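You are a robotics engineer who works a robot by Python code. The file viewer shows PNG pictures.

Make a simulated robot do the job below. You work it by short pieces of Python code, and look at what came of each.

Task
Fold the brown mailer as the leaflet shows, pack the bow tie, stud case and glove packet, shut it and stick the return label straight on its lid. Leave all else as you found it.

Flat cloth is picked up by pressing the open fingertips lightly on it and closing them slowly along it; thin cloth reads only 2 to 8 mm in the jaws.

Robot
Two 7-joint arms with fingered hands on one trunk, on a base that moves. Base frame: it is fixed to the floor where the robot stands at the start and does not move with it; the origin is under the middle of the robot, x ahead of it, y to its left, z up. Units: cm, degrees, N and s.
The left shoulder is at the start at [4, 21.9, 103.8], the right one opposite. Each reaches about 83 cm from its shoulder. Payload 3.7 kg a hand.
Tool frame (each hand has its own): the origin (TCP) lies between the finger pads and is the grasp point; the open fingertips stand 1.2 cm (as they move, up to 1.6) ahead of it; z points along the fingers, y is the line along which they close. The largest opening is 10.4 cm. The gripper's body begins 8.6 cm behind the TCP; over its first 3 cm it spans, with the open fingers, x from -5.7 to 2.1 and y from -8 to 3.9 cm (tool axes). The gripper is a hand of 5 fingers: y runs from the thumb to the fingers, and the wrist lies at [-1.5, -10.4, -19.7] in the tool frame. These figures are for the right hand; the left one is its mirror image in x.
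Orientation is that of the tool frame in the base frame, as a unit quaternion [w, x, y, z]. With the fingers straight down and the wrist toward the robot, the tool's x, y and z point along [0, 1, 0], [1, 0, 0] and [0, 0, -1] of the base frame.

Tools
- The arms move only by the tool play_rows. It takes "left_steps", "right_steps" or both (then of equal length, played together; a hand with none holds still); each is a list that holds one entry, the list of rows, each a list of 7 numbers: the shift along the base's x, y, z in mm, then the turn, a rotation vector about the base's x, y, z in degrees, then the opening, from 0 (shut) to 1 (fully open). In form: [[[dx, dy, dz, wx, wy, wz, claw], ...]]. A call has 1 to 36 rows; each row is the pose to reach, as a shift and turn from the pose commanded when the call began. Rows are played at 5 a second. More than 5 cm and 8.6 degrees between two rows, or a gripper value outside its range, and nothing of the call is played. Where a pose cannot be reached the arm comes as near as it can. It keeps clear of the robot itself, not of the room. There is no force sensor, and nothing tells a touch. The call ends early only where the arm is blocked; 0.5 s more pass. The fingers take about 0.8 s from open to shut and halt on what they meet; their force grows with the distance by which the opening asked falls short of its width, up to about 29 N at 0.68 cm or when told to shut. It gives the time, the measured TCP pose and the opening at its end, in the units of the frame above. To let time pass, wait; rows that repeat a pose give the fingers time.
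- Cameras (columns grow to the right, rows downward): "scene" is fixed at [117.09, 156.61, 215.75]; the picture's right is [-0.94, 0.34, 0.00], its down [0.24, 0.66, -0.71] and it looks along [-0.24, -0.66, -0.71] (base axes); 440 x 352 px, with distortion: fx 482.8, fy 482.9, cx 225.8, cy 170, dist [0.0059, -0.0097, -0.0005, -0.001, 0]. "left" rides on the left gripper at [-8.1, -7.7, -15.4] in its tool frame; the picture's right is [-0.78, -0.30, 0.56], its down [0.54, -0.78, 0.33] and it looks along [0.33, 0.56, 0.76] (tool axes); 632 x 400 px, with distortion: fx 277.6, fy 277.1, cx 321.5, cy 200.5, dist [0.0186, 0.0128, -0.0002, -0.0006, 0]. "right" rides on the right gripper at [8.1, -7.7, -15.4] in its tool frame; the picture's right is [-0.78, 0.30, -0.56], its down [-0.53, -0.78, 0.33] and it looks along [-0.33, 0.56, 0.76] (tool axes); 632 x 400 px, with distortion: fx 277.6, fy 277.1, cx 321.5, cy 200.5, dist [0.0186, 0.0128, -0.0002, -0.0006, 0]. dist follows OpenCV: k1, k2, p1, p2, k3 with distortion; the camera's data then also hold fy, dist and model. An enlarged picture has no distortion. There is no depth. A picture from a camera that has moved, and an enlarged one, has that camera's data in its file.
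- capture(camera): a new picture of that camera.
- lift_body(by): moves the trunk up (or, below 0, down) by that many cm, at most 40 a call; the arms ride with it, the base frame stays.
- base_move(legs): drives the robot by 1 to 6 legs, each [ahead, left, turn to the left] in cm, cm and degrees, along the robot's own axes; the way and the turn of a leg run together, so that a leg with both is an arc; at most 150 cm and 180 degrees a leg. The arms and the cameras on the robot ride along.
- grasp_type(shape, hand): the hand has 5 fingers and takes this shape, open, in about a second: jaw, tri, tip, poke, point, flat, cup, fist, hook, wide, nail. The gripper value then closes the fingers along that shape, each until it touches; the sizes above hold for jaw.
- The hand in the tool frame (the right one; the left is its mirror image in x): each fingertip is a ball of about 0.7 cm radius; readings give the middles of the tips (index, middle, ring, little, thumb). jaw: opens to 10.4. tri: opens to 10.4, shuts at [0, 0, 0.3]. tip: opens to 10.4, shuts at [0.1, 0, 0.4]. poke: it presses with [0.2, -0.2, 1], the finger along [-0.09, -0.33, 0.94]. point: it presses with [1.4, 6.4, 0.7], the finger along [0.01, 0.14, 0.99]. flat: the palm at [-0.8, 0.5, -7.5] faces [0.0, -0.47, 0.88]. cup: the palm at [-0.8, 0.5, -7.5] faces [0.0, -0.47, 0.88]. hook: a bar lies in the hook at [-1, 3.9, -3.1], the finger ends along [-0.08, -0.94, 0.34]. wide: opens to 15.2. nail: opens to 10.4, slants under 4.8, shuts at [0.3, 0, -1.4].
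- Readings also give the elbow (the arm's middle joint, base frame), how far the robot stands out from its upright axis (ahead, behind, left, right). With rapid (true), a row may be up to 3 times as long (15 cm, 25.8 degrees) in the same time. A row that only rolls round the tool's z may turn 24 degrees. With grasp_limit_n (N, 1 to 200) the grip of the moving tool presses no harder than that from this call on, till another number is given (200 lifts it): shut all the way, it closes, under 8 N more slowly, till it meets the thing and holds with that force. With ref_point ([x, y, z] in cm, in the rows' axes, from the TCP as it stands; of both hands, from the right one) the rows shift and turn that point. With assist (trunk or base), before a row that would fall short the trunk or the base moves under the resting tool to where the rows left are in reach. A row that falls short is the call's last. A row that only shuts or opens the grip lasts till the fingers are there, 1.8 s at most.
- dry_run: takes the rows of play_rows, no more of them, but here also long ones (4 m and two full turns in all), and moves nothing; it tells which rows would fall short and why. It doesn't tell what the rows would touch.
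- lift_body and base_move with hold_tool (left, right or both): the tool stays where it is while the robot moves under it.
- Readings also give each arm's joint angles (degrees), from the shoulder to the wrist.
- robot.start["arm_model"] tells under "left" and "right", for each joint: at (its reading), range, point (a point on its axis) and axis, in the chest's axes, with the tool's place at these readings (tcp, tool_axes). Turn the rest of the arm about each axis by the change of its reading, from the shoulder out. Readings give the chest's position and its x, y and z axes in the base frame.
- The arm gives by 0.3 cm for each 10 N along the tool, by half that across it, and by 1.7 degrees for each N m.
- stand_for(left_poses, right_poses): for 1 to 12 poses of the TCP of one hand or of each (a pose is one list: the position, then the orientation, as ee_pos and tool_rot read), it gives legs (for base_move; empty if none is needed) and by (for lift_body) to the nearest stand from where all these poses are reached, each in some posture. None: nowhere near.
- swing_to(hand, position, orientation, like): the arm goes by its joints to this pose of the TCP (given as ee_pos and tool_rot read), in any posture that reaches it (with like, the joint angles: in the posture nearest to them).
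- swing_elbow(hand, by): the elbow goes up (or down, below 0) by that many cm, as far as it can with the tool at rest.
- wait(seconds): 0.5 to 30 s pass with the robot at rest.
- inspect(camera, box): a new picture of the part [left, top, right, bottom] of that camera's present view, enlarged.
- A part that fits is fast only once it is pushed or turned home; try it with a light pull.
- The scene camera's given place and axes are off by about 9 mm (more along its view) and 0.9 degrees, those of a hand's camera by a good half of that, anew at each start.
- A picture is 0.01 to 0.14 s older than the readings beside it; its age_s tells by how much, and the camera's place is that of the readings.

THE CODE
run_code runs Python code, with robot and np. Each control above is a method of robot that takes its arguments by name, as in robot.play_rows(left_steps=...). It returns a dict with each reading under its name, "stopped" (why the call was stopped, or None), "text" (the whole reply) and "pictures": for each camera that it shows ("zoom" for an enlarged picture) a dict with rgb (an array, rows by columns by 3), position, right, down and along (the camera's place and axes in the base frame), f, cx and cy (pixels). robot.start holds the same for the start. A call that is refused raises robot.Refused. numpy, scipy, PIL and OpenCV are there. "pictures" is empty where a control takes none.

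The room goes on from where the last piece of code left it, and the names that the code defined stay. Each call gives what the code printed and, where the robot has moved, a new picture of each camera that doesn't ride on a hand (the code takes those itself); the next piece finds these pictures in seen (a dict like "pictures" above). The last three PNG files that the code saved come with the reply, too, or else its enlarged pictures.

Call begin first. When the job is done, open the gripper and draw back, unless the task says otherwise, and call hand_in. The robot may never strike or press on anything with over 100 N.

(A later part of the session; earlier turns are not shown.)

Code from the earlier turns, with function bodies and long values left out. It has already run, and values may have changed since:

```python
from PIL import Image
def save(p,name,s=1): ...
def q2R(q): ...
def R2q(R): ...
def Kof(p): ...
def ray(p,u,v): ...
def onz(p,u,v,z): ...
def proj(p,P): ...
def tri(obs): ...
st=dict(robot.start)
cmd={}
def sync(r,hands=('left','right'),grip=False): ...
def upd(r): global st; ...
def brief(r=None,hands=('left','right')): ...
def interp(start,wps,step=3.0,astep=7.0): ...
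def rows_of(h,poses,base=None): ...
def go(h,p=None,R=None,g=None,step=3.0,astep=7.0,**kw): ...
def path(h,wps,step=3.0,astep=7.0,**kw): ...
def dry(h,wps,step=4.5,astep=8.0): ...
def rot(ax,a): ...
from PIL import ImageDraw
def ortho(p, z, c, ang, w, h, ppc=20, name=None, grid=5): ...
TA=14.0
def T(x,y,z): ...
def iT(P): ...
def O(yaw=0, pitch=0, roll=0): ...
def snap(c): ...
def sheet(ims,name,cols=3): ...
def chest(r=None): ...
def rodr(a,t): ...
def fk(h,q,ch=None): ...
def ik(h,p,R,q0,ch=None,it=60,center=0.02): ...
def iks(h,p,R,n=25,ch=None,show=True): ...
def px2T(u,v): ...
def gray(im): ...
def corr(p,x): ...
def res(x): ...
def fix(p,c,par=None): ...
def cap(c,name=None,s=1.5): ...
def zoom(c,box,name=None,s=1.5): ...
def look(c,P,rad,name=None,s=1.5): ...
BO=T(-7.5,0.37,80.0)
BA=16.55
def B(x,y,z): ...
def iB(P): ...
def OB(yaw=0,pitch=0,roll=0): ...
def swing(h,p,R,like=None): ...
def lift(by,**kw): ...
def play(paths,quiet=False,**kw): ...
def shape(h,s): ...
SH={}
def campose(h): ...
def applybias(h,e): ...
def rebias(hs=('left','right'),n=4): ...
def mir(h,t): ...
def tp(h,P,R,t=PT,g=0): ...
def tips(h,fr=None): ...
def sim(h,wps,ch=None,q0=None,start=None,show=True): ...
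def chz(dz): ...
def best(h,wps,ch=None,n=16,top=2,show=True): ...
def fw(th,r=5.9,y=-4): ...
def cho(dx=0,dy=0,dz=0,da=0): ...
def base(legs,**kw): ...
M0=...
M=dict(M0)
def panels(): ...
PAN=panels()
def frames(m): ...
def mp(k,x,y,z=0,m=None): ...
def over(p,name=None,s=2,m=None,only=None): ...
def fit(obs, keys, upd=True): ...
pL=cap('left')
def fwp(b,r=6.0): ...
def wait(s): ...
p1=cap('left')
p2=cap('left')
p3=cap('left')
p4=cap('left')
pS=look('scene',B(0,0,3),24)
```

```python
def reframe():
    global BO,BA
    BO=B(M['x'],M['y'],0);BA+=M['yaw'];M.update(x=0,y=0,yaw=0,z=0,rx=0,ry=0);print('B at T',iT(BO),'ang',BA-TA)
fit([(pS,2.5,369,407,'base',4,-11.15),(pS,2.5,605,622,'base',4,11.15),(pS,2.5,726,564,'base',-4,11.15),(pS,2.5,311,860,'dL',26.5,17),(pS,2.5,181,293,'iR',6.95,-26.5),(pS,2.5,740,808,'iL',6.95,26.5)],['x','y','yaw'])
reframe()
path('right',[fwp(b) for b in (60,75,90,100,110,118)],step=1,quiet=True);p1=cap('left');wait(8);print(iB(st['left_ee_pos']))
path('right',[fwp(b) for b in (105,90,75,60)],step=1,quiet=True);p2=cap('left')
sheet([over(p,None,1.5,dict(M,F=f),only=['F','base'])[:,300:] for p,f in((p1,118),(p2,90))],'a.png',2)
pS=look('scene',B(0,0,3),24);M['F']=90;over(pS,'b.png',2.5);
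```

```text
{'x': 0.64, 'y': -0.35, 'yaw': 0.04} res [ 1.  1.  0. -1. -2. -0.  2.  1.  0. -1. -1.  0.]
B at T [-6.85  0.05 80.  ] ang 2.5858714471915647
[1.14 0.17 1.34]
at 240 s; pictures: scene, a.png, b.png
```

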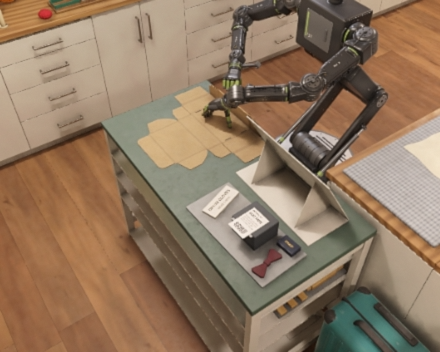

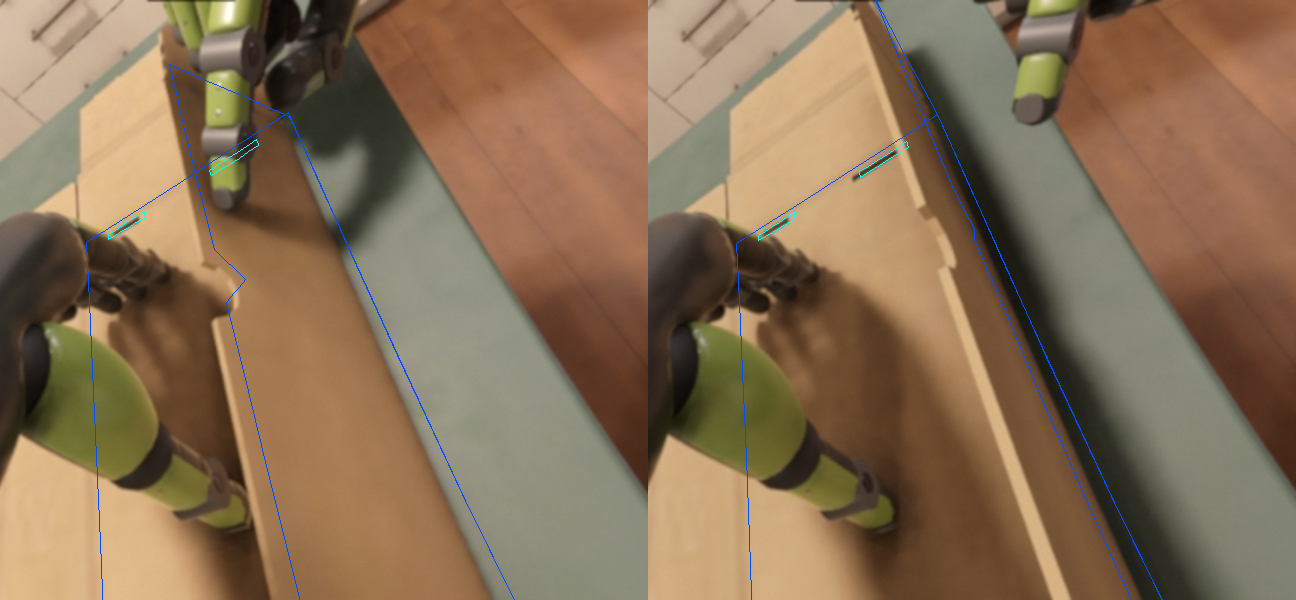

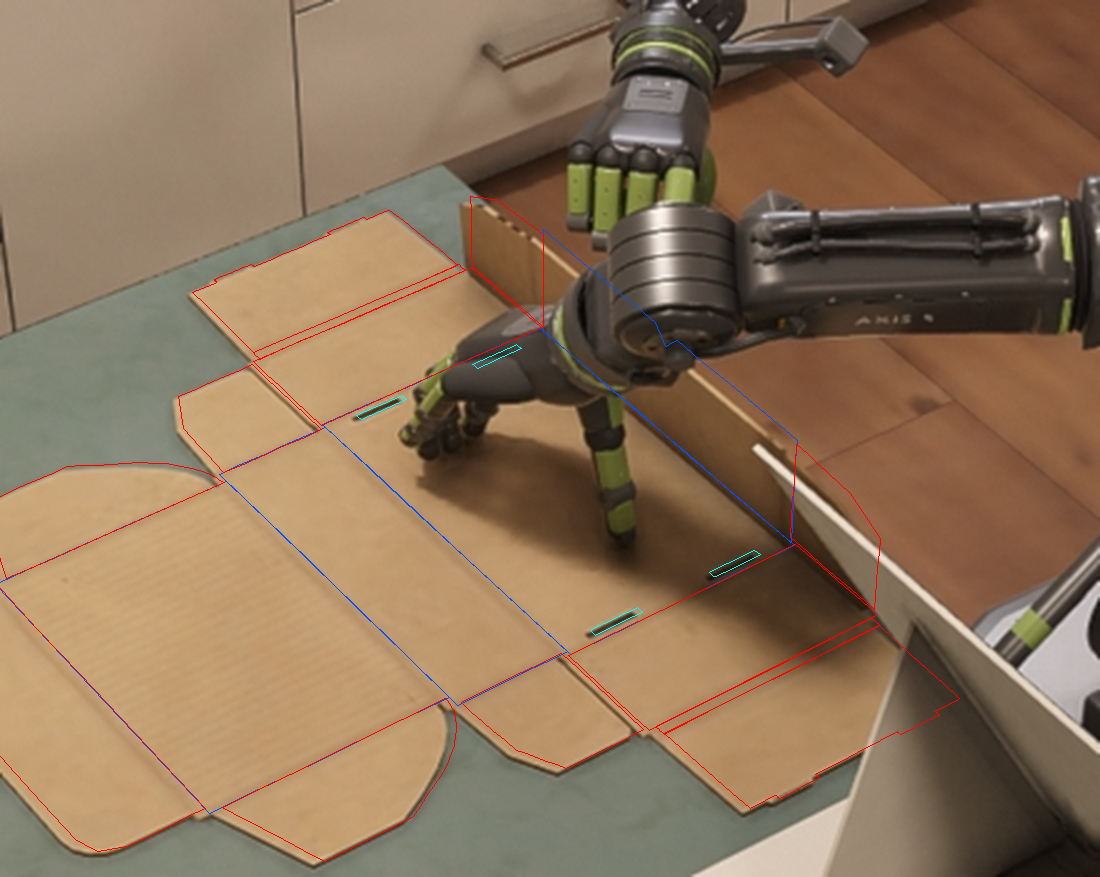

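```python
M['x']=0.2
Rr=OB(45,0)
w=[tp('right',B(-12,-8,11),OB(45,20)),tp('right',B(-4.6,-8,10),Rr),tp('right',B(-4.6,-8,6.2),Rr)]
dry('right',w)
path('right',w,step=2)
def fwi(b,r=6.3): return tp('right',fw(b,r,-8)+B(0.2,0,0)-B(0,0,0),Rr)
path('right',[fwi(b) for b in (105,95,85,75)],step=1);p1=cap('left');wait(2)
path('right',[fwi(b) for b in (85,95,105,115)],step=1,quiet=True);p2=cap('left')
sheet([over(p,None,1.5,dict(M,F=f),only=['F','base'])[:,300:] for p,f in((p1,68),(p2,90))],'a.png',2)
```

```text
every row is in reach
right fingertips at the last pose, as now bent (base frame): [[61.1, -5.7, 86.3], [59.9, -12.9, 92.0], [61.1, -13.9, 92.5], [62.2, -14.4, 93.0], [59.3, -8.2, 89.0]]
right [59.39, -12.01, 86.32] err [-0.04 -0.22  0.12] rot [ 0.3 -0.3  0.1] gap 0.0 j [108.5, 41.8, -124.8, 98.5, 97.8, -29.2, 4.8] elb [41.6, -45.47, 117.29]
right [55.18, -13.08, 86.38] err [-0.06 -0.04  0.14] rot [ 0.4 -0.4 -0.1] gap 9.59 j [109.6, 47.0, -124.8, 109.3, 84.7, -30.3, 17.5] elb [40.16, -48.15, 117.6]
at 249 s; pictures: scene, a.png
```

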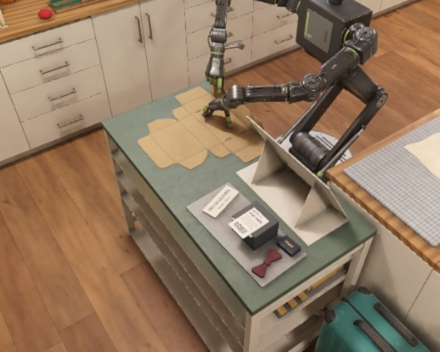

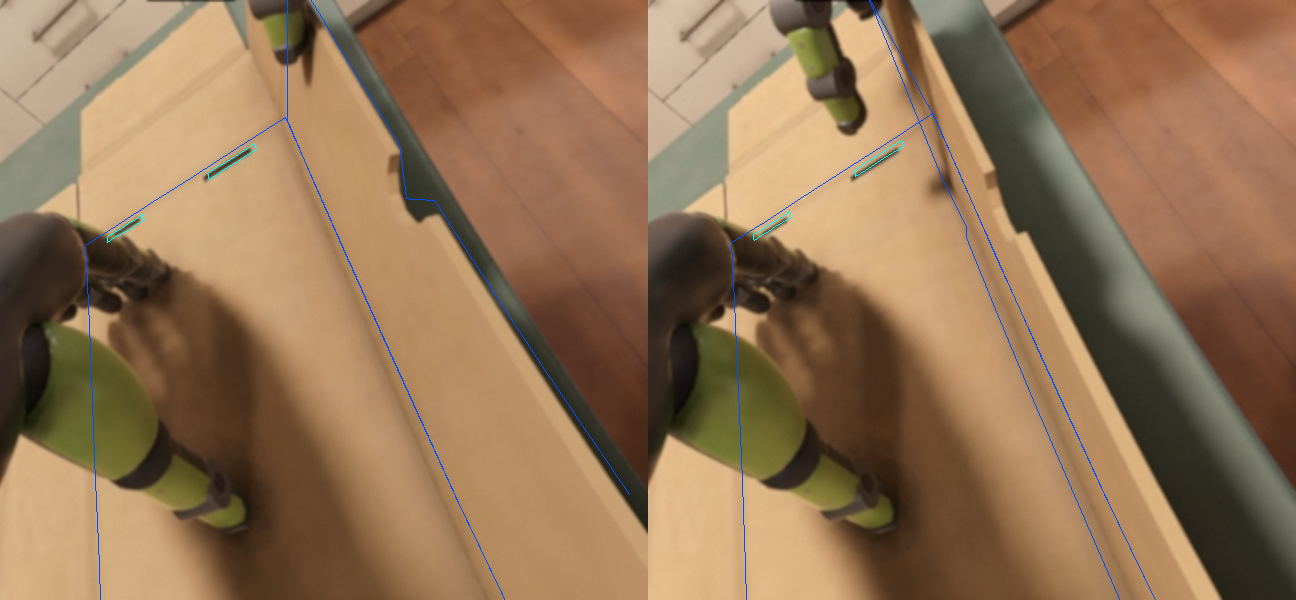

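```python
path('right',[tp('right',B(-4.6,-8,10),Rr),tp('right',B(-12,-6,10),OB(45,25)),fwp(60)],step=2,quiet=True)
def fwp(b,r=6.0): return tp('right',fw(b,r)+B(0.2,0,0)-B(0,0,0),OB(45,50-max(b,0)/7))
ps=[]
for top in (86,96):
    path('right',[fwp(b) for b in (70,80,top)],step=1,quiet=True);ps.append(cap('left'))
    path('right',[fwp(b) for b in (75,60)],step=1,quiet=True);ps.append(cap('left'))
sheet([over(p,None,1.5,dict(M,F=f),only=['F','base'])[:400,400:] for p,f in zip(ps,(90,90,100,90))],'a.png',2)
```

```text
at 257 s; pictures: scene, a.png
```

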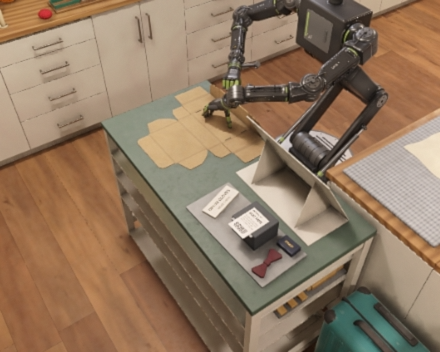

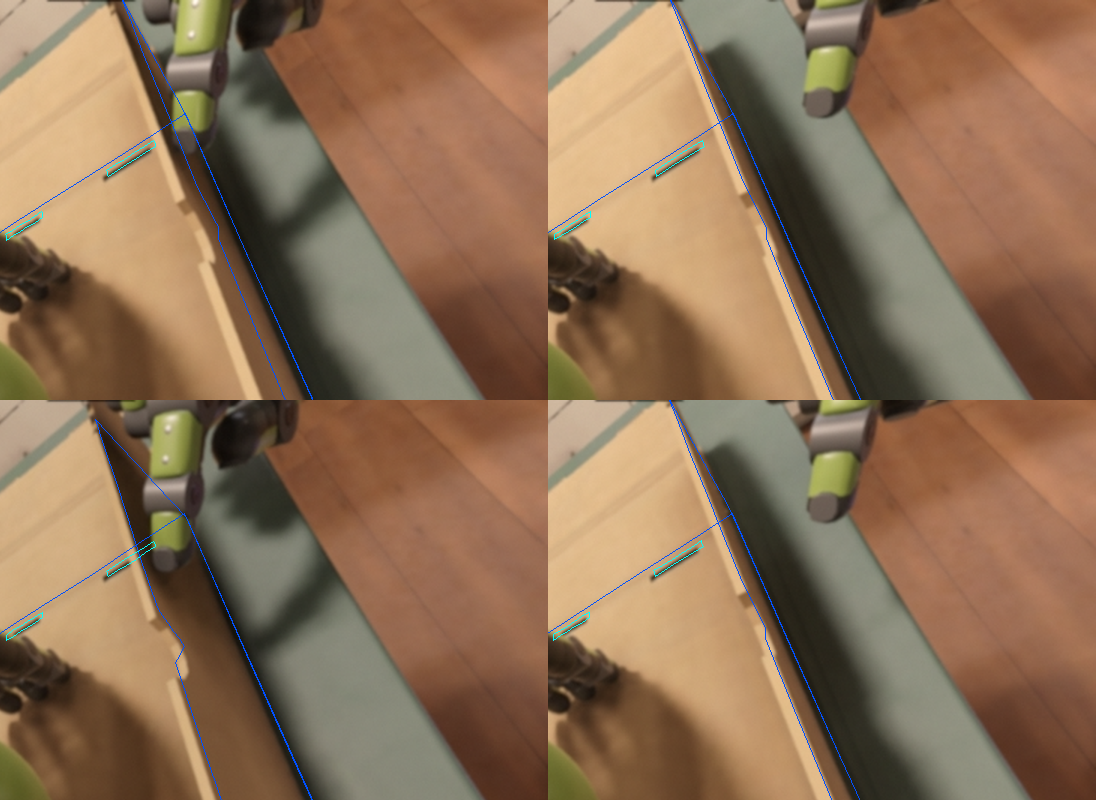

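```python
M['F']=91;reframe()
path('right',[tp('right',B(-15,-10,10),OB(45,35)),tp('right',B(-12,-24,20),OB(45,25))],quiet=True)
go('left',B(1,0,12))
pS=look('scene',T(0,-8,80),36)
ortho(pS,80,T(5,-8,80),TA,64,70,14,'a.png')
base([[4,-8,0]]);rebias()
```

```text
B at T [-6.65  0.05 80.  ] ang 2.5858714471915647
left [64.37, 3.52, 91.96] err [-0.12 -0.21 -0.04] rot [-0.2  0.2  0.2] gap 9.92 j [83.4, 9.6, -68.0, 46.4, 96.4, -73.3, -44.9] elb [32.89, 21.78, 107.23]
None [10.29, -18.52, 13.6] T: [-63.28  -8.63 110.09] [68.2, 37.9, 32.8, 60.0]
bias left [ 0.03 -0.01 -0.04  0.    0.    0.  ]
bias right [-0.01  0.03  0.05 -0.01 -0.03 -0.01]
at 268 s; pictures: scene, a.png
```

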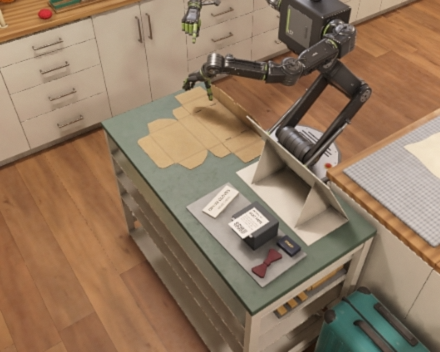

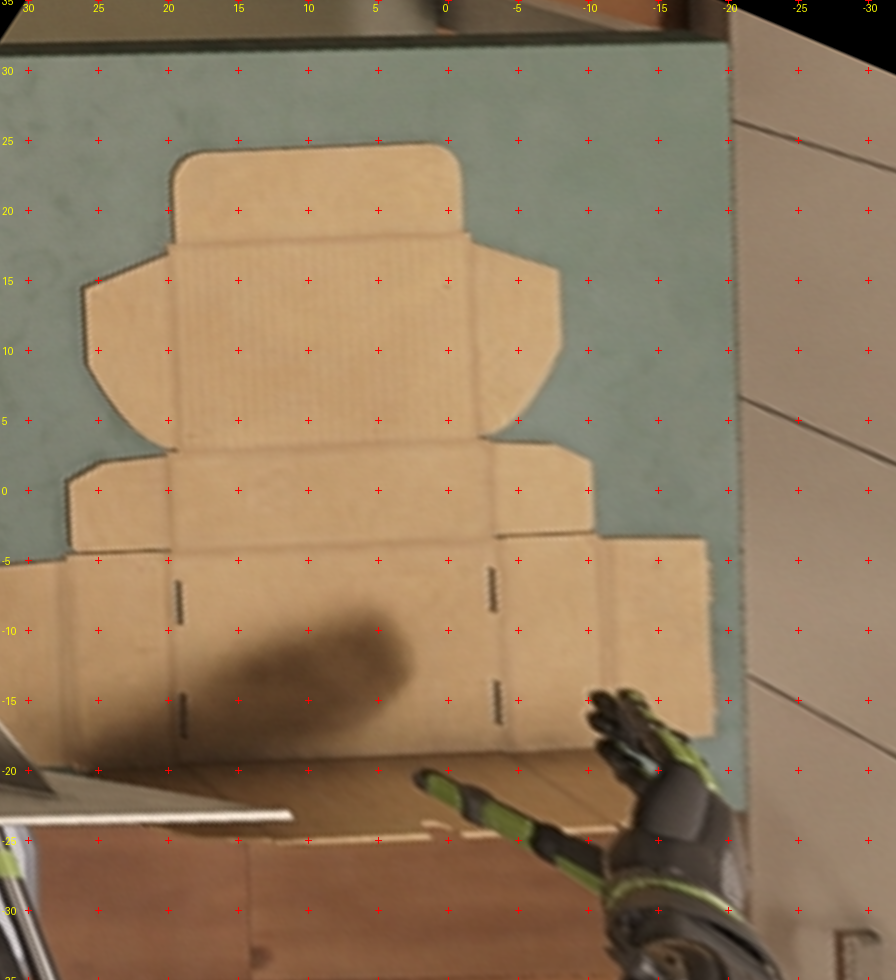

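```python
base([[5,-8,0]]);rebias()
def OT(yaw=0,pitch=0,roll=0): return O(yaw,pitch,roll)
w=[(B(-0.5,0,14),OB(10),0.72),(B(-0.5,0,2.2),OB(10),0.72)]
def slide_wps(h,cT,angT,n=8,start=None):
    # rigid move of the hand that takes frame B to centre cT (table frame) and angle angT
    p0,R0,g=start or cmd[h];c1=T(cT[0],cT[1],80);da=TA+angT-BA;out=[]
    for t in np.linspace(0,1,n+1)[1:]:
        Rz=rot('z',da*t);out.append((BO+(c1-BO)*t+Rz@(p0-BO),Rz@R0,g))
    return out
sw=slide_wps('left',(-3,-17.5),-88.7,start=w[-1])
sim('left',w+sw[1::2]);dry('left',w+sw)
```

```text
None [16.98, -25.08, 14.1] T: [-58.27 -16.58 109.64] [68.3, 38.2, 32.8, 60.0]
bias left [0.04 0.01 0.01 0.   0.   0.03]
bias right [-0.06 -0.02 -0.    0.02  0.08  0.02]
[ 93.  44. -85. 112.  58. -89.  80.] e 0.0 m 26 elb [-30.  26. 111.] wr [-18.  -1. 114.]
[ 79.  43. -91. 111.  42. -80.  86.] e 0.0 m 33 elb [-30.  25. 105.] wr [-18.  -1. 102.]
[ 75.  42. -86. 108.  46. -68.  62.] e 0.0 m 36 elb [-30.  25. 104.] wr [-16.  -1. 102.]
[ 73.  38. -81. 100.  57. -58.  33.] e 0.0 m 44 elb [-29.  23. 102.] wr [-13.  -1. 102.]
[ 71.  30. -77.  87.  75. -56.  -2.] e 0.0 m 53 elb [-27.  20. 101.] wr [ -9.  -3. 102.]
[ 71.  18. -70.  69.  89. -64. -36.] e 0.0 m 41 elb [-25.  13. 100.] wr [ -4.  -6. 102.]
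every row is in reach
left fingertips at the last pose, as now bent (base frame): [[73.1, -17.7, 81.9], [74.7, -17.1, 81.8], [76.3, -16.5, 82.2], [77.5, -15.5, 84.1], [68.6, -6.8, 82.0]]
at 272 s; pictures: scene
```

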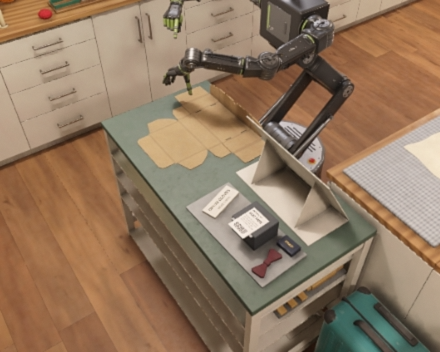

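```python
path('left',w);print(tips('left'))
for z in (1.6,1.35,1.15):
    go('left',B(-0.5,0,z),quiet=True);print(z,iB(st['left_ee_pos']),tips('left')[:,2])
sw=slide_wps('left',(-3,-17.5),-88.7,n=9)
path('left',sw[:3],step=1,astep=3)
M.update(yaw=(-88.7+TA-BA)/3);M['x'],M['y']=iB(BO+(T(-3,-17.5,80)-BO)/3)[:2]
pS=look('scene',T(0,-12,80),32);over(pS,'a.png',2.5);
```

```text
left [62.92, 3.23, 82.36] err [-0.14 -0.07  0.16] rot [-0.1  0.5 -0.2] gap 7.75 j [74.5, 42.8, -84.7, 111.2, 41.1, -83.6, 82.7] elb [34.31, 22.59, 102.83]
[[ 3.89  0.13  1.92]
 [ 3.59  1.8   1.9 ]
 [ 3.24  3.38  2.34]
 [ 3.26  4.94  3.75]
 [-5.12 -0.77  2.13]]
1.6 [-0.73 -0.01  1.63] [1.2  1.17 1.62 3.03 1.39]
1.35 [-0.54 -0.07  1.43] [1.03 0.97 1.46 2.88 1.15]
1.15 [-0.55 -0.09  1.4 ] [1.06 1.07 1.42 2.83 1.13]
left [65.65, -1.43, 81.5] err [0.   0.39 0.35] rot [ 0.2 -0.2  0.2] gap 7.31 j [75.5, 40.8, -86.8, 104.9, 48.2, -62.6, 54.7] elb [34.74, 21.89, 103.58]
at 280 s; pictures: scene, a.png
```

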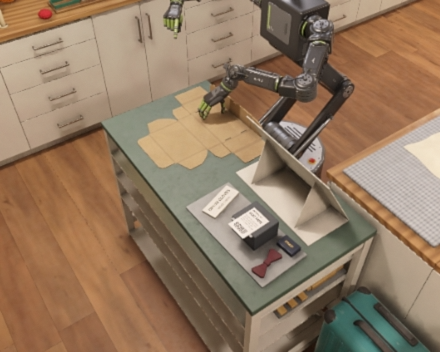

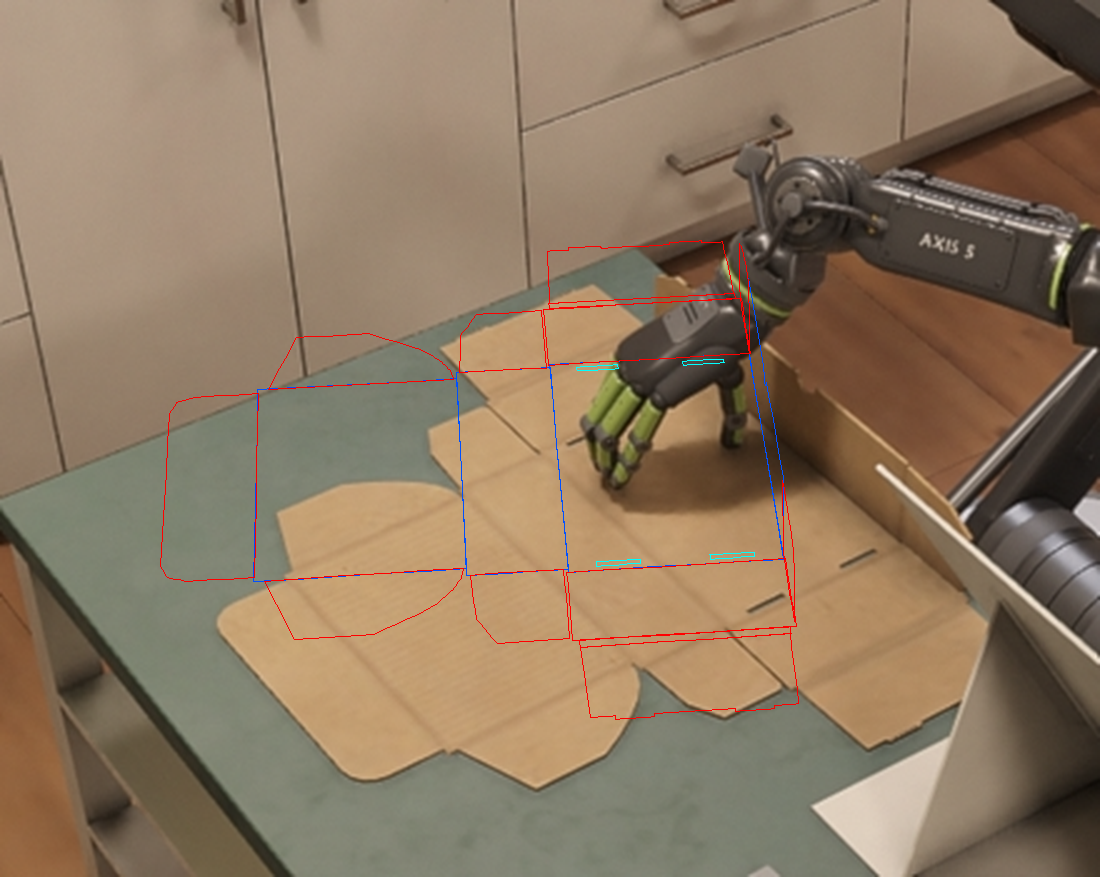

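```python
M.update(x=0,y=0,yaw=0)
go('left',cmd['left'][0]+np.array([0,0,11.]),quiet=True)
pS=look('scene',T(0,-5,80),30);over(pS,'a.png',2.5)
w=[(B(-7.55,3,12),OB(0),0.4),(B(-7.55,3,5.0),OB(0),0.4)]
sw=slide_wps('left',(-3,-17.5),-88.7,start=w[-1]);dry('left',w+sw)
path('left',w[:1]);over(cap('left'),'l.png',1.5);
```

```text
every row is in reach
left fingertips at the last pose, as now bent (base frame): [[72.8, -9.1, 84.6], [74.5, -8.7, 84.6], [76.0, -8.3, 85.0], [77.5, -8.1, 86.4], [71.0, -0.2, 84.7]]
left [55.57, 4.52, 91.98] err [ 0.13  0.36 -0.02] rot [-0.1 -0.1 -0. ] gap 4.01 j [86.0, 57.2, -79.5, 129.4, 57.2, -86.4, 73.8] elb [28.11, 26.58, 108.42]
at 283 s; pictures: scene, a.png, l.png
```

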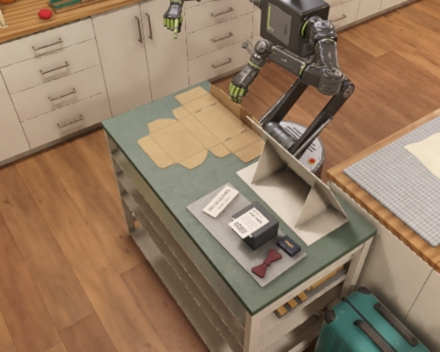

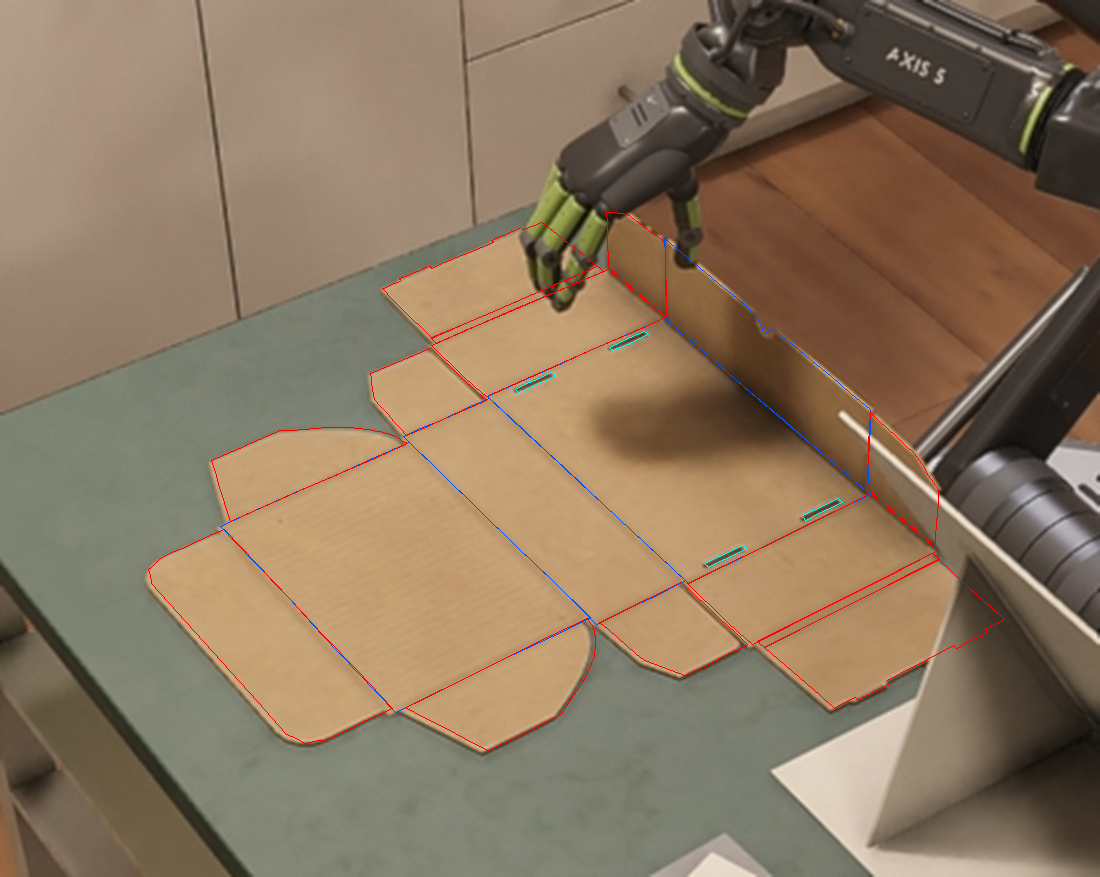

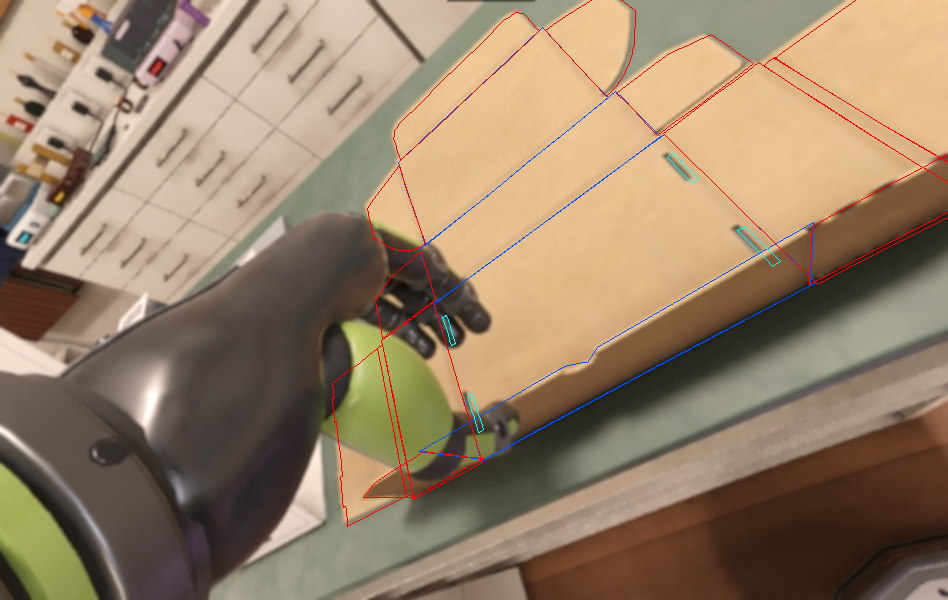

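```python
rebias('left',2)
go('left',B(-7.55,3,5.0),step=2)
go('left',g=0,grasp_limit_n=18);print(tips('left'))
go('left',cmd['left'][0]+np.array([0,0,0.3]),quiet=True)
sw=slide_wps('left',(-3,-17.5),-88.7,n=9)
path('left',sw[:3],step=1,astep=3)
M.update(yaw=(-88.7+TA-BA)/3);M['x'],M['y']=iB(BO+(T(-3,-17.5,80)-BO)/3)[:2]
pS=look('scene',T(0,-12,80),32);over(pS,'a.png',2.5);
```

```text
bias left [ 0.07  0.25  0.01 -0.07 -0.09 -0.  ]
left [55.31, 3.92, 84.94] err [-0.13 -0.24 -0.06] rot [-0. -0.  0.] gap 4.22 j [79.2, 56.7, -87.4, 129.6, 44.9, -80.2, 79.1] elb [28.21, 26.2, 105.5]
left [55.28, 3.88, 84.95] err [-0.16 -0.28 -0.05] rot [-0.1  0.1 -0.1] gap 0.0 j [79.2, 56.7, -87.4, 129.7, 45.0, -80.2, 79.0] elb [27.73, 26.19, 105.51]
[[-7.26  1.97  4.55]
 [-7.27  3.85  4.62]
 [-7.33  5.42  4.91]
 [-7.46  7.06  6.14]
 [-8.43  2.66  4.65]]
left [59.6, 2.62, 85.26] err [ 0.08 -0.16 -0.04] rot [ 0.2 -0.1  0. ] gap 0.0 j [80.5, 56.6, -86.5, 117.2, 60.5, -58.0, 39.6] elb [28.06, 26.42, 105.95]
at 292 s; pictures: scene, a.png
```

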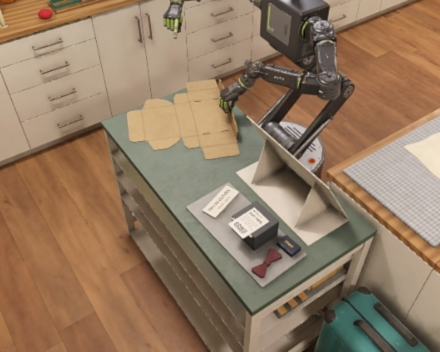

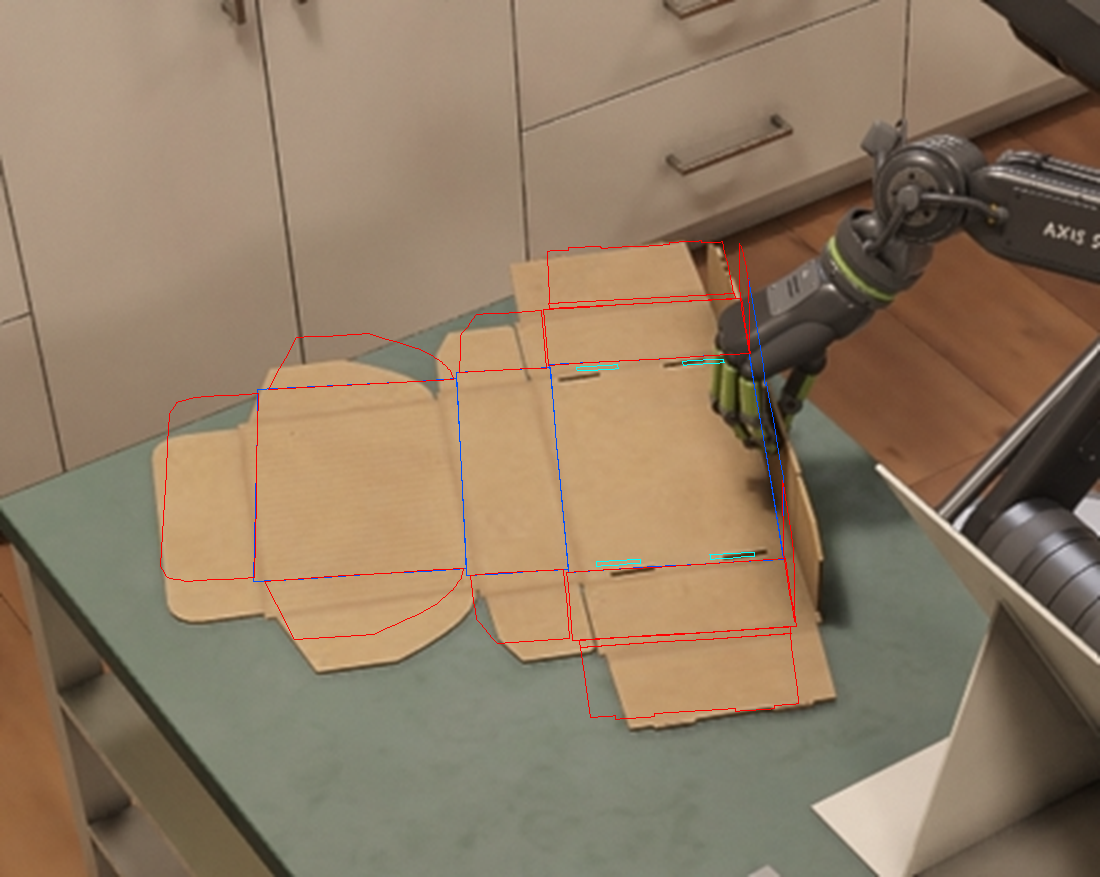

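```python
# express the remaining move from the true present pose
fit([(pS,2.5,579,377,'base',4,-11.15),(pS,2.5,632,572,'base',4,11.15),(pS,2.5,746,554,'base',-4,11.15),(pS,2.5,318,670,'dL',26.5,17),(pS,2.5,511,264,'iR',6.95,-26.5),(pS,2.5,835,697,'iL',-6.95,26.5)],['x','y','yaw'])
reframe()
path('left',slide_wps('left',(-3,-17),-88.7,n=6),step=1,astep=3)
BO=T(-3,-17,80);BA=TA-88.7
pS=look('scene',T(0,-20,80),32);over(pS,'a.png',2.5);
```

```text
{'x': 1.44, 'y': -5.58, 'yaw': -24.45} res [ 1.  0.  1. -2. -1.  1.  1. -0. -1. -0. -0.  1.]
B at T [-4.96 -5.45 80.  ] ang -21.859243693814978
left [72.32, -4.47, 85.31] err [-0.06 -0.36  0.01] rot [0.1 0.  0.2] gap 0.0 j [81.2, 18.9, -77.8, 50.7, 111.5, -76.0, -67.5] elb [43.4, 12.88, 104.81]
at 297 s; pictures: scene, a.png
```

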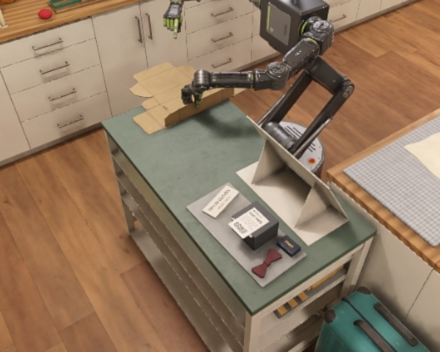

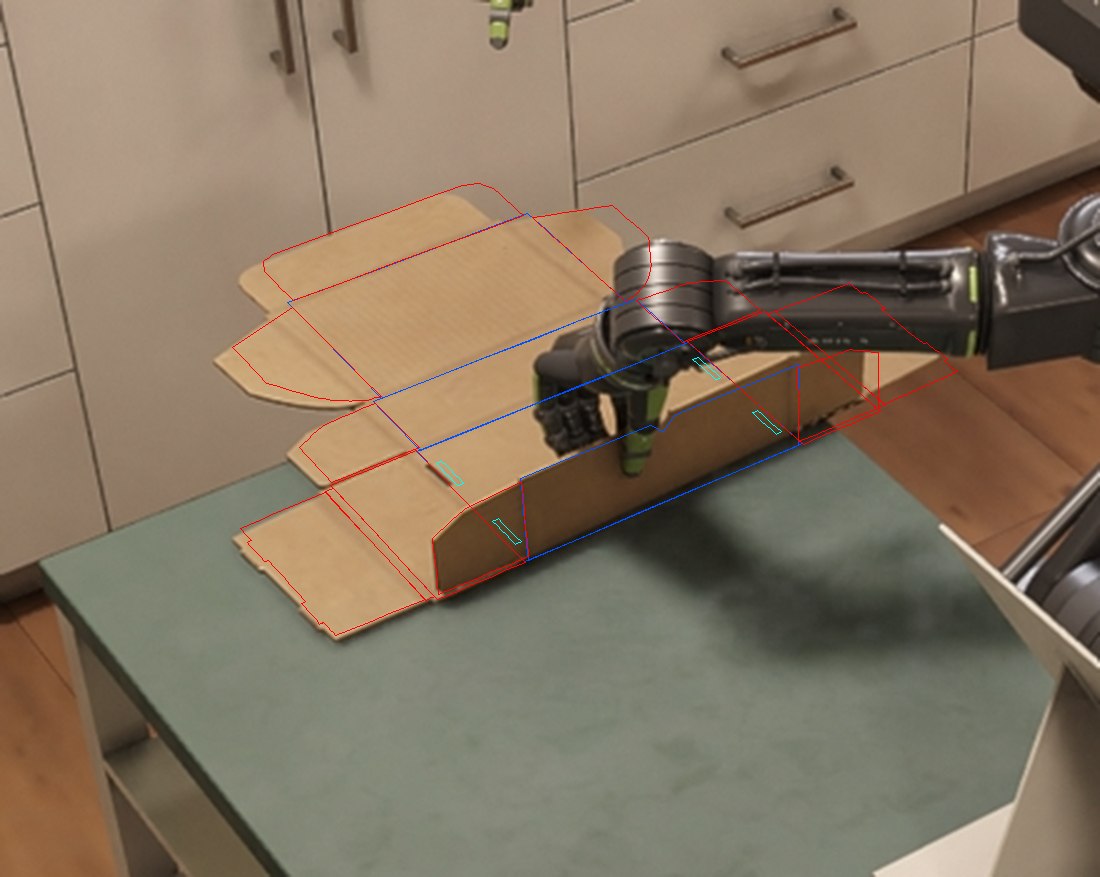

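```python
fit([(pS,2.5,438,474,'base',4,11.15),(pS,2.5,215,361,'dL',26.5,17),(pS,2.5,234,540,'iL',6.95,26.5),(pS,2.5,337,639,'iL',-6.95,26.5),(pS,2.5,416,450,'base',7.7,11.6),(pS,2.5,522,481,'F',-14.7,11.55),(pS,2.5,668,412,'F',-14.7,-1)],['x','y','yaw','F','ry'])
M['ry']=0;reframe()
go('left',g=0.45,quiet=True)
path('left',[(cmd['left'][0]+np.array([0,0,6.]),None,None),(B(1.5,-1,11),OB(10),0.5)])
rebias('left',2)
pL=cap('left');over(pL,'l.png',1.5);pS=look('scene',B(5,0,0),26);over(pS,'a.png',2.5)
def bw(th,r=6.0,y=-5):
    t=np.radians(th);return B(7.55+r*np.cos(t),y,0.15+r*np.sin(t))
for yaw in (135,150,165):
    print(yaw);best('right',[tp('right',B(20,-24,-4),OB(yaw,55)),tp('right',B(16,-5,-3.5),OB(yaw,60)),tp('right',bw(0),OB(yaw,60)),tp('right',bw(60),OB(yaw,55)),tp('right',bw(105),OB(yaw,50))],top=3)
brief()
```

```text
{'x': 0.64, 'y': 0.45, 'yaw': 2.52, 'F': 87.46, 'ry': 0.89} res [ 4.  2.  1. -1.  1. -3.  0.  0. -7.  3. -1. -2.  3. -0.]
B at T [ -2.54 -17.63  80.  ] ang -86.18421642839935
left [70.98, -14.78, 91.0] err [-0.33 -0.33  0.  ] rot [ 0.1  0.  -0.3] gap 5.15 j [88.0, 18.1, -83.4, 72.2, 101.6, -61.2, -25.8] elb [43.94, 12.52, 108.22]
bias left [-0.07 -0.32 -0.04 -0.14  0.08 -0.27]
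135
  score 39 [ 23.  75. -90.  96.  45.  62.   2.] -> [ 33.  56. -62. 105.  34.  11.  21.] elb [-51. -69. 100.]
  score 37 [-29.  25.  18.  96. -49.  65.  72.] -> [ 14.  46. -33. 105. -57.  15. 102.] elb [-67. -52.  83.]
  score 31 [-22.  10.  32.  96. 113. -80. -99.] -> [  4.  15.   0. 105.  85. -49. -63.] elb [-64. -45.  80.]
150
  score 45 [ 23.  72. -80.  85.  22.  66.  24.] -> [ 45.  54. -70.  90.  -2.  31.  61.] elb [-49. -68.  98.]
  score 41 [-19.  45.  -1.  85. -33.  70.  63.] -> [ 27.  46. -40.  90. -39.  37.  88.] elb [-60. -61.  87.]
  score 27 [ -14.   22.   23.   85.  118.  -88. -100.] -> [ 15.  17.  -0.  90.  97. -66. -72.] elb [-60. -51.  80.]
165
  score -5148 [ 30.  65. -78.  72.   5.  78.  39.] -> [ 90. -22. -76.   3. -13. 114.  43.] elb [-46. -66.  96.]
  score -5770 [  51.   64. -111.   72. -160.  -80. -151.] -> [  30.  -22. -123.    3. -146. -114.  -47.] elb [-43. -66.  99.]
  score -10130 [  4.  56. -33.  72. -20.  80.  56.] -> [ 169.  -22.  -76.    3.  -49.  114. -171.] elb [-51. -64.  90.]
left [71.27, -14.73, 91.09] err [0.03 0.04 0.13] rot [ 0. -0. -0.] gap 5.15 j [87.9, 18.1, -83.1, 71.9, 101.7, -61.4, -26.2] elb [43.58, 12.52, 108.34]
right [70.0, -42.13, 97.32] err [0.09 0.07 0.09] rot [0. 0. 0.] gap 9.59 j [130.0, 84.7, -129.3, 109.6, -48.5, 35.5, 135.7] elb [38.12, -74.84, 111.07]
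at 302 s; pictures: scene, l.png, a.png
```

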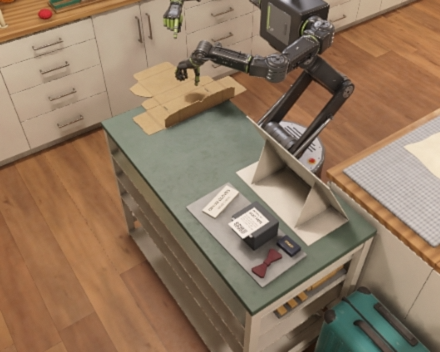

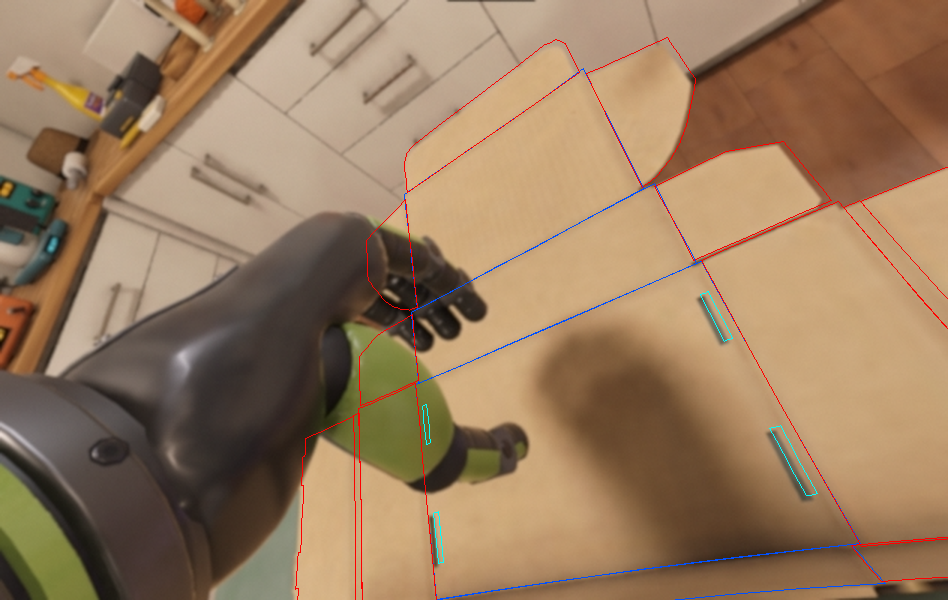

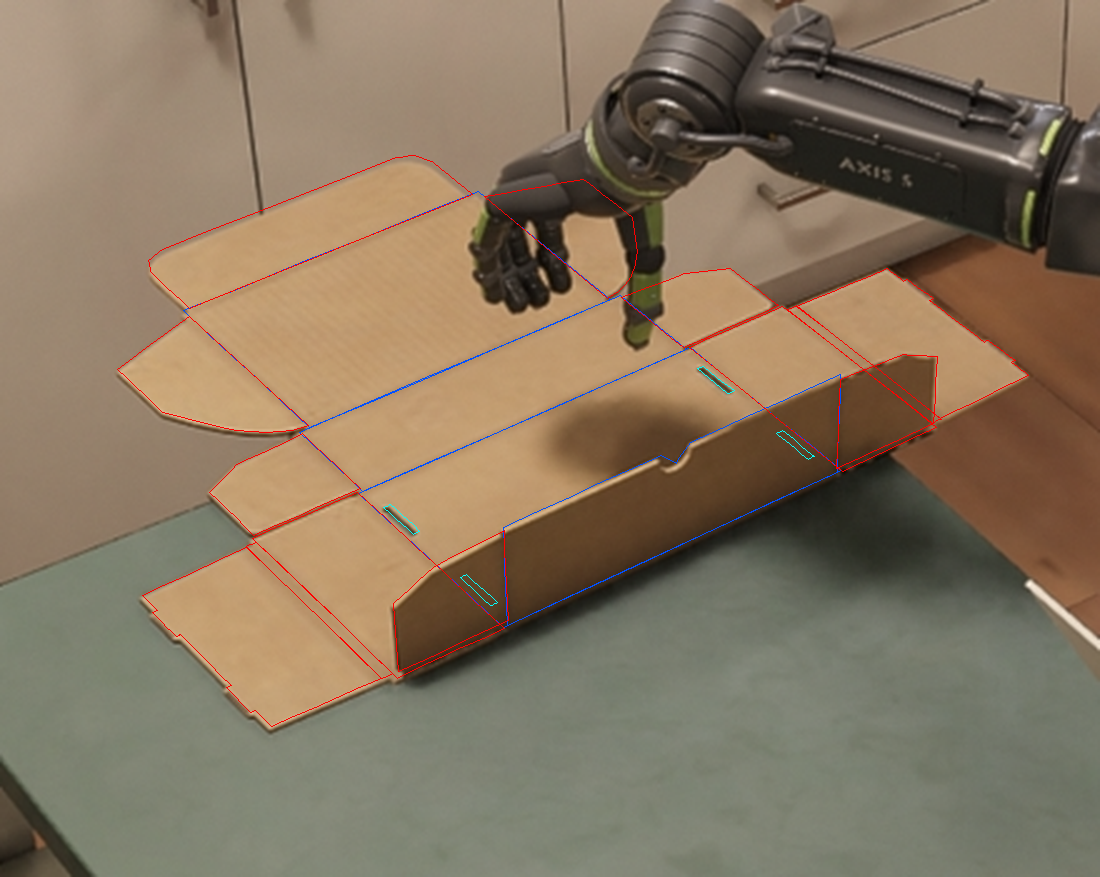

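```python
M['F']=89
MCP=np.array([(0.9,3.1,-7.7),(-1.0,3.2,-7.5),(-2.9,3.0,-7.7),(-4.7,2.7,-8.3),(0.6,-2.6,-8.8)])
LEN=[(4.4,2.6,2.0),(4.6,2.8,2.0),(4.4,2.6,2.0),(3.8,2.2,2.0),(4.3,3.0,2.3)]
def chain(b,t,L,out):
    d=t-b;D=np.linalg.norm(d);u=d/D;n=out-u*(out@u);n/=np.linalg.norm(n)
    lo,hi=0,2.0
    for _ in range(18):
        a=(lo+hi)/2;e=L[0]+L[1]*np.exp(-1j*a)+L[2]*np.exp(-1.7j*a)
        if abs(e)>D: lo=a
        else: hi=a
    ph=np.exp(-1j*np.angle(e))*D/abs(e);c=[L[0]*ph,(L[0]+L[1]*np.exp(-1j*a))*ph]
    return [b]+[b+u*z.real+n*z.imag for z in c]+[t]
def tipsfor(s,g):
    A=np.array(SH[s],float)
    if len(A)==1: return A[0]
    if s in('point','poke','flat'): return A[-1]
    gs=[1,.5,.25,0];out=np.array([[np.interp(g,gs[::-1],A[::-1,i,j]) for j in range(3)] for i in range(5)]);return out
_hs={}
def spheres(h,s,g):
    key=(h,s,round(g,2))
    if key in _hs: return _hs[key]
    Tp=tipsfor(s,g);S=[];N=[]
    for i,nm in enumerate(['idx','mid','ring','lit','thumb']):
        d=Tp[i]-MCP[i];out=np.array([0,d[2],-d[1]])*(1 if i<4 else -1)
        J=chain(MCP[i],Tp[i],LEN[i],out);rr=[1.0,0.9,0.8,0.7] if i<4 else [1.5,1.0,0.85,0.7]
        for k in range(3):
            for u in (0,1/3,2/3): S.append([*(J[k]+(J[k+1]-J[k])*u),rr[k]+(rr[k+1]-rr[k])*u]);N.append(nm+str(k))
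        S.append([*J[3],0.7]);N.append(nm+'TIP')
    for x in (0.3,-1.7,-3.7):
        for u in (0.2,0.45,0.7): S.append([x,3-8*u,-7.9-4.6*u,1.4+u*0.8]);N.append('palm')
    S+=[[-1.5,-6.3,-14.2,3.8],[-1.5,-10.45,-19.7,4.8],[8.5,-8.4,-16.3,2.4],[4.5,-8,-16,1.2]];N+=['flange','wrist','cam','camrod']
    S=np.array(S)
    if h=='left': S[:,0]*=-1
    _hs[key]=(S,N);return S,N
def hs_world(h,pose,s=None):
    S,N=spheres(h,s or st[h+'_shape'],pose[2]);return S[:,:3]@pose[1].T+pose[0],S[:,3],N
def polyd(Pl,poly):
    poly=np.array(poly,float);a=poly;b=np.roll(poly,-1,0);e=b-a
    w=Pl[:,None,:2]-a[None];t=np.clip((w*e).sum(-1)/(e*e).sum(-1),0,1);d=np.linalg.norm(w-t[...,None]*e,axis=-1).min(1)
    cr=((a[None,:,1]>Pl[:,None,1])!=(b[None,:,1]>Pl[:,None,1]))&(Pl[:,None,0]<e[None,:,0]*(Pl[:,None,1]-a[None,:,1])/(e[None,:,1]+1e-12)+a[None,:,0])
    d[cr.sum(1)%2==1]=0;return np.hypot(d,Pl[:,2])
def tabled(W):
    L=(W-T(-18,-29.3,80))@rot('z',TA+1.3);q=np.stack([np.maximum(np.maximum(-L[:,0],L[:,0]-55),0),np.maximum(np.maximum(-L[:,1],L[:,1]-112),0),np.maximum(L[:,2],0)],1);return np.linalg.norm(q,axis=1)
def clear(h,pose,m=None,s=None,thr=1.0,other=None,show=True):
    W,r,N=hs_world(h,pose,s);Fr=frames(m or M);out=[]
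    for k,(R,t) in Fr.items():
        d=polyd((W-t)@R,PAN[k][3])-r-0.15
        for grp in set(n.rstrip('012') for n in np.array(N)[d<thr]):
            idx=[i for i,n in enumerate(N) if n.rstrip('012')==grp];i=idx[np.argmin(d[idx])];out.append((round(float(d[i]),1),k,N[i]))
    d=tabled(W)-r;i=d.argmin()
    if d[i]<thr: out.append((round(float(d[i]),1),'table',N[i]))
    if other is not None:
        W2,r2,N2=hs_world('left' if h=='right' else 'right',*other);D=np.linalg.norm(W[:,None]-W2[None],axis=-1)-r[:,None]-r2[None];i,j=np.unravel_index(D.argmin(),D.shape)
        if D[i,j]<thr+2: out.append((round(float(D[i,j]),1),'other:'+N2[j],N[i]))
    out.sort()
    if show: print('   ',out[:8])
    return out
def drawh(p,hs,name,s=2.5):
    im=Image.fromarray(over(p,None,s));D=ImageDraw.Draw(im)
    for h in hs:
        W,r,N=hs_world(h,(np.array(st[h+'_ee_pos']),q2R(st[h+'_tool_rot']),cmd[h][2]));uv=(proj(p,W)+.5)*s;d=(W-p['position'])@p['along']
        for (u,v),rr in zip(uv,r*p['f']*s/d): D.ellipse([u-rr,v-rr,u+rr,v+rr],outline=(255,255,0))
    im.save(name)
drawh(look('scene',cmd['left'][0]+np.array([0,0,9]),17),['left'],'a.png');
for th,pt in((0,92),(30,75),(60,60),(90,50),(110,45)):
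    print(th);clear('right',tp('right',bw(th-8),OB(150,pt)),dict(M,K=th),other=((B(1.5,-1,1.3),OB(10),0.5),))
for yaw in (135,150):
    print(yaw);best('right',[tp('right',B(20,-28,-4),OB(yaw,85)),tp('right',B(16,-5,-3.5),OB(yaw,92)),tp('right',bw(-8),OB(yaw,92)),tp('right',bw(55),OB(yaw,60)),tp('right',bw(105),OB(yaw,45))],top=3)
```

```text
0
    [(-0.3, 'lid', 'idx2'), (-0.2, 'K', 'idx2'), (0.1, 'K', 'idxTIP'), (0.6, 'lid', 'idxTIP')]
30
    [(0.0, 'K', 'idx2'), (0.0, 'lid', 'idx2'), (0.1, 'K', 'idxTIP'), (0.6, 'lid', 'idxTIP')]
60
    [(0.0, 'K', 'idxTIP'), (0.2, 'K', 'idx2'), (0.3, 'lid', 'idx2'), (0.6, 'lid', 'idxTIP')]
90
    [(-0.0, 'K', 'idxTIP'), (0.3, 'K', 'idx2'), (0.5, 'lid', 'idx2'), (0.6, 'lid', 'idxTIP')]
110
    [(-0.0, 'K', 'idxTIP'), (0.4, 'K', 'idx2'), (0.6, 'lid', 'idxTIP'), (0.7, 'lid', 'idx2'), (2.4, 'other:idx0', 'idxTIP')]
135
  score -158 [-18.  27.  -5.  67. -13.  90.  39.] -> [ 32.  57. -58. 108. -18.   4.  74.] elb [-61. -53.  82.]
  score -160 [ -12.    4.   33.   67.  131. -104. -118.] -> [  5.  17.  -1. 108.  77. -51. -53.] elb [-60. -42.  78.]
  score -161 [  -1.   50.  -59.   67. -152.  -94. -168.] -> [  38.   59.  -66.  108. -145.   -5. -156.] elb [-54. -62.  87.]
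150
  score -6342 [  16.   49.  -80.   57. -152. -103. -161.] -> [  26.  -22. -123.    3. -147. -114.  -33.] elb [-48. -61.  88.]
  score -11399 [ -6.  36. -22.  57.  -9.  99.  42.] -> [169.  20. -16.   3.  11. 114. 171.] elb [-55. -57.  83.]
  score -12516 [  -6.   14.   23.   57.  133. -110. -116.] -> [ 169.  -22.  -41.    3.   28.  -80. -131.] elb [-56. -47.  78.]
at 302 s; pictures: a.png
```

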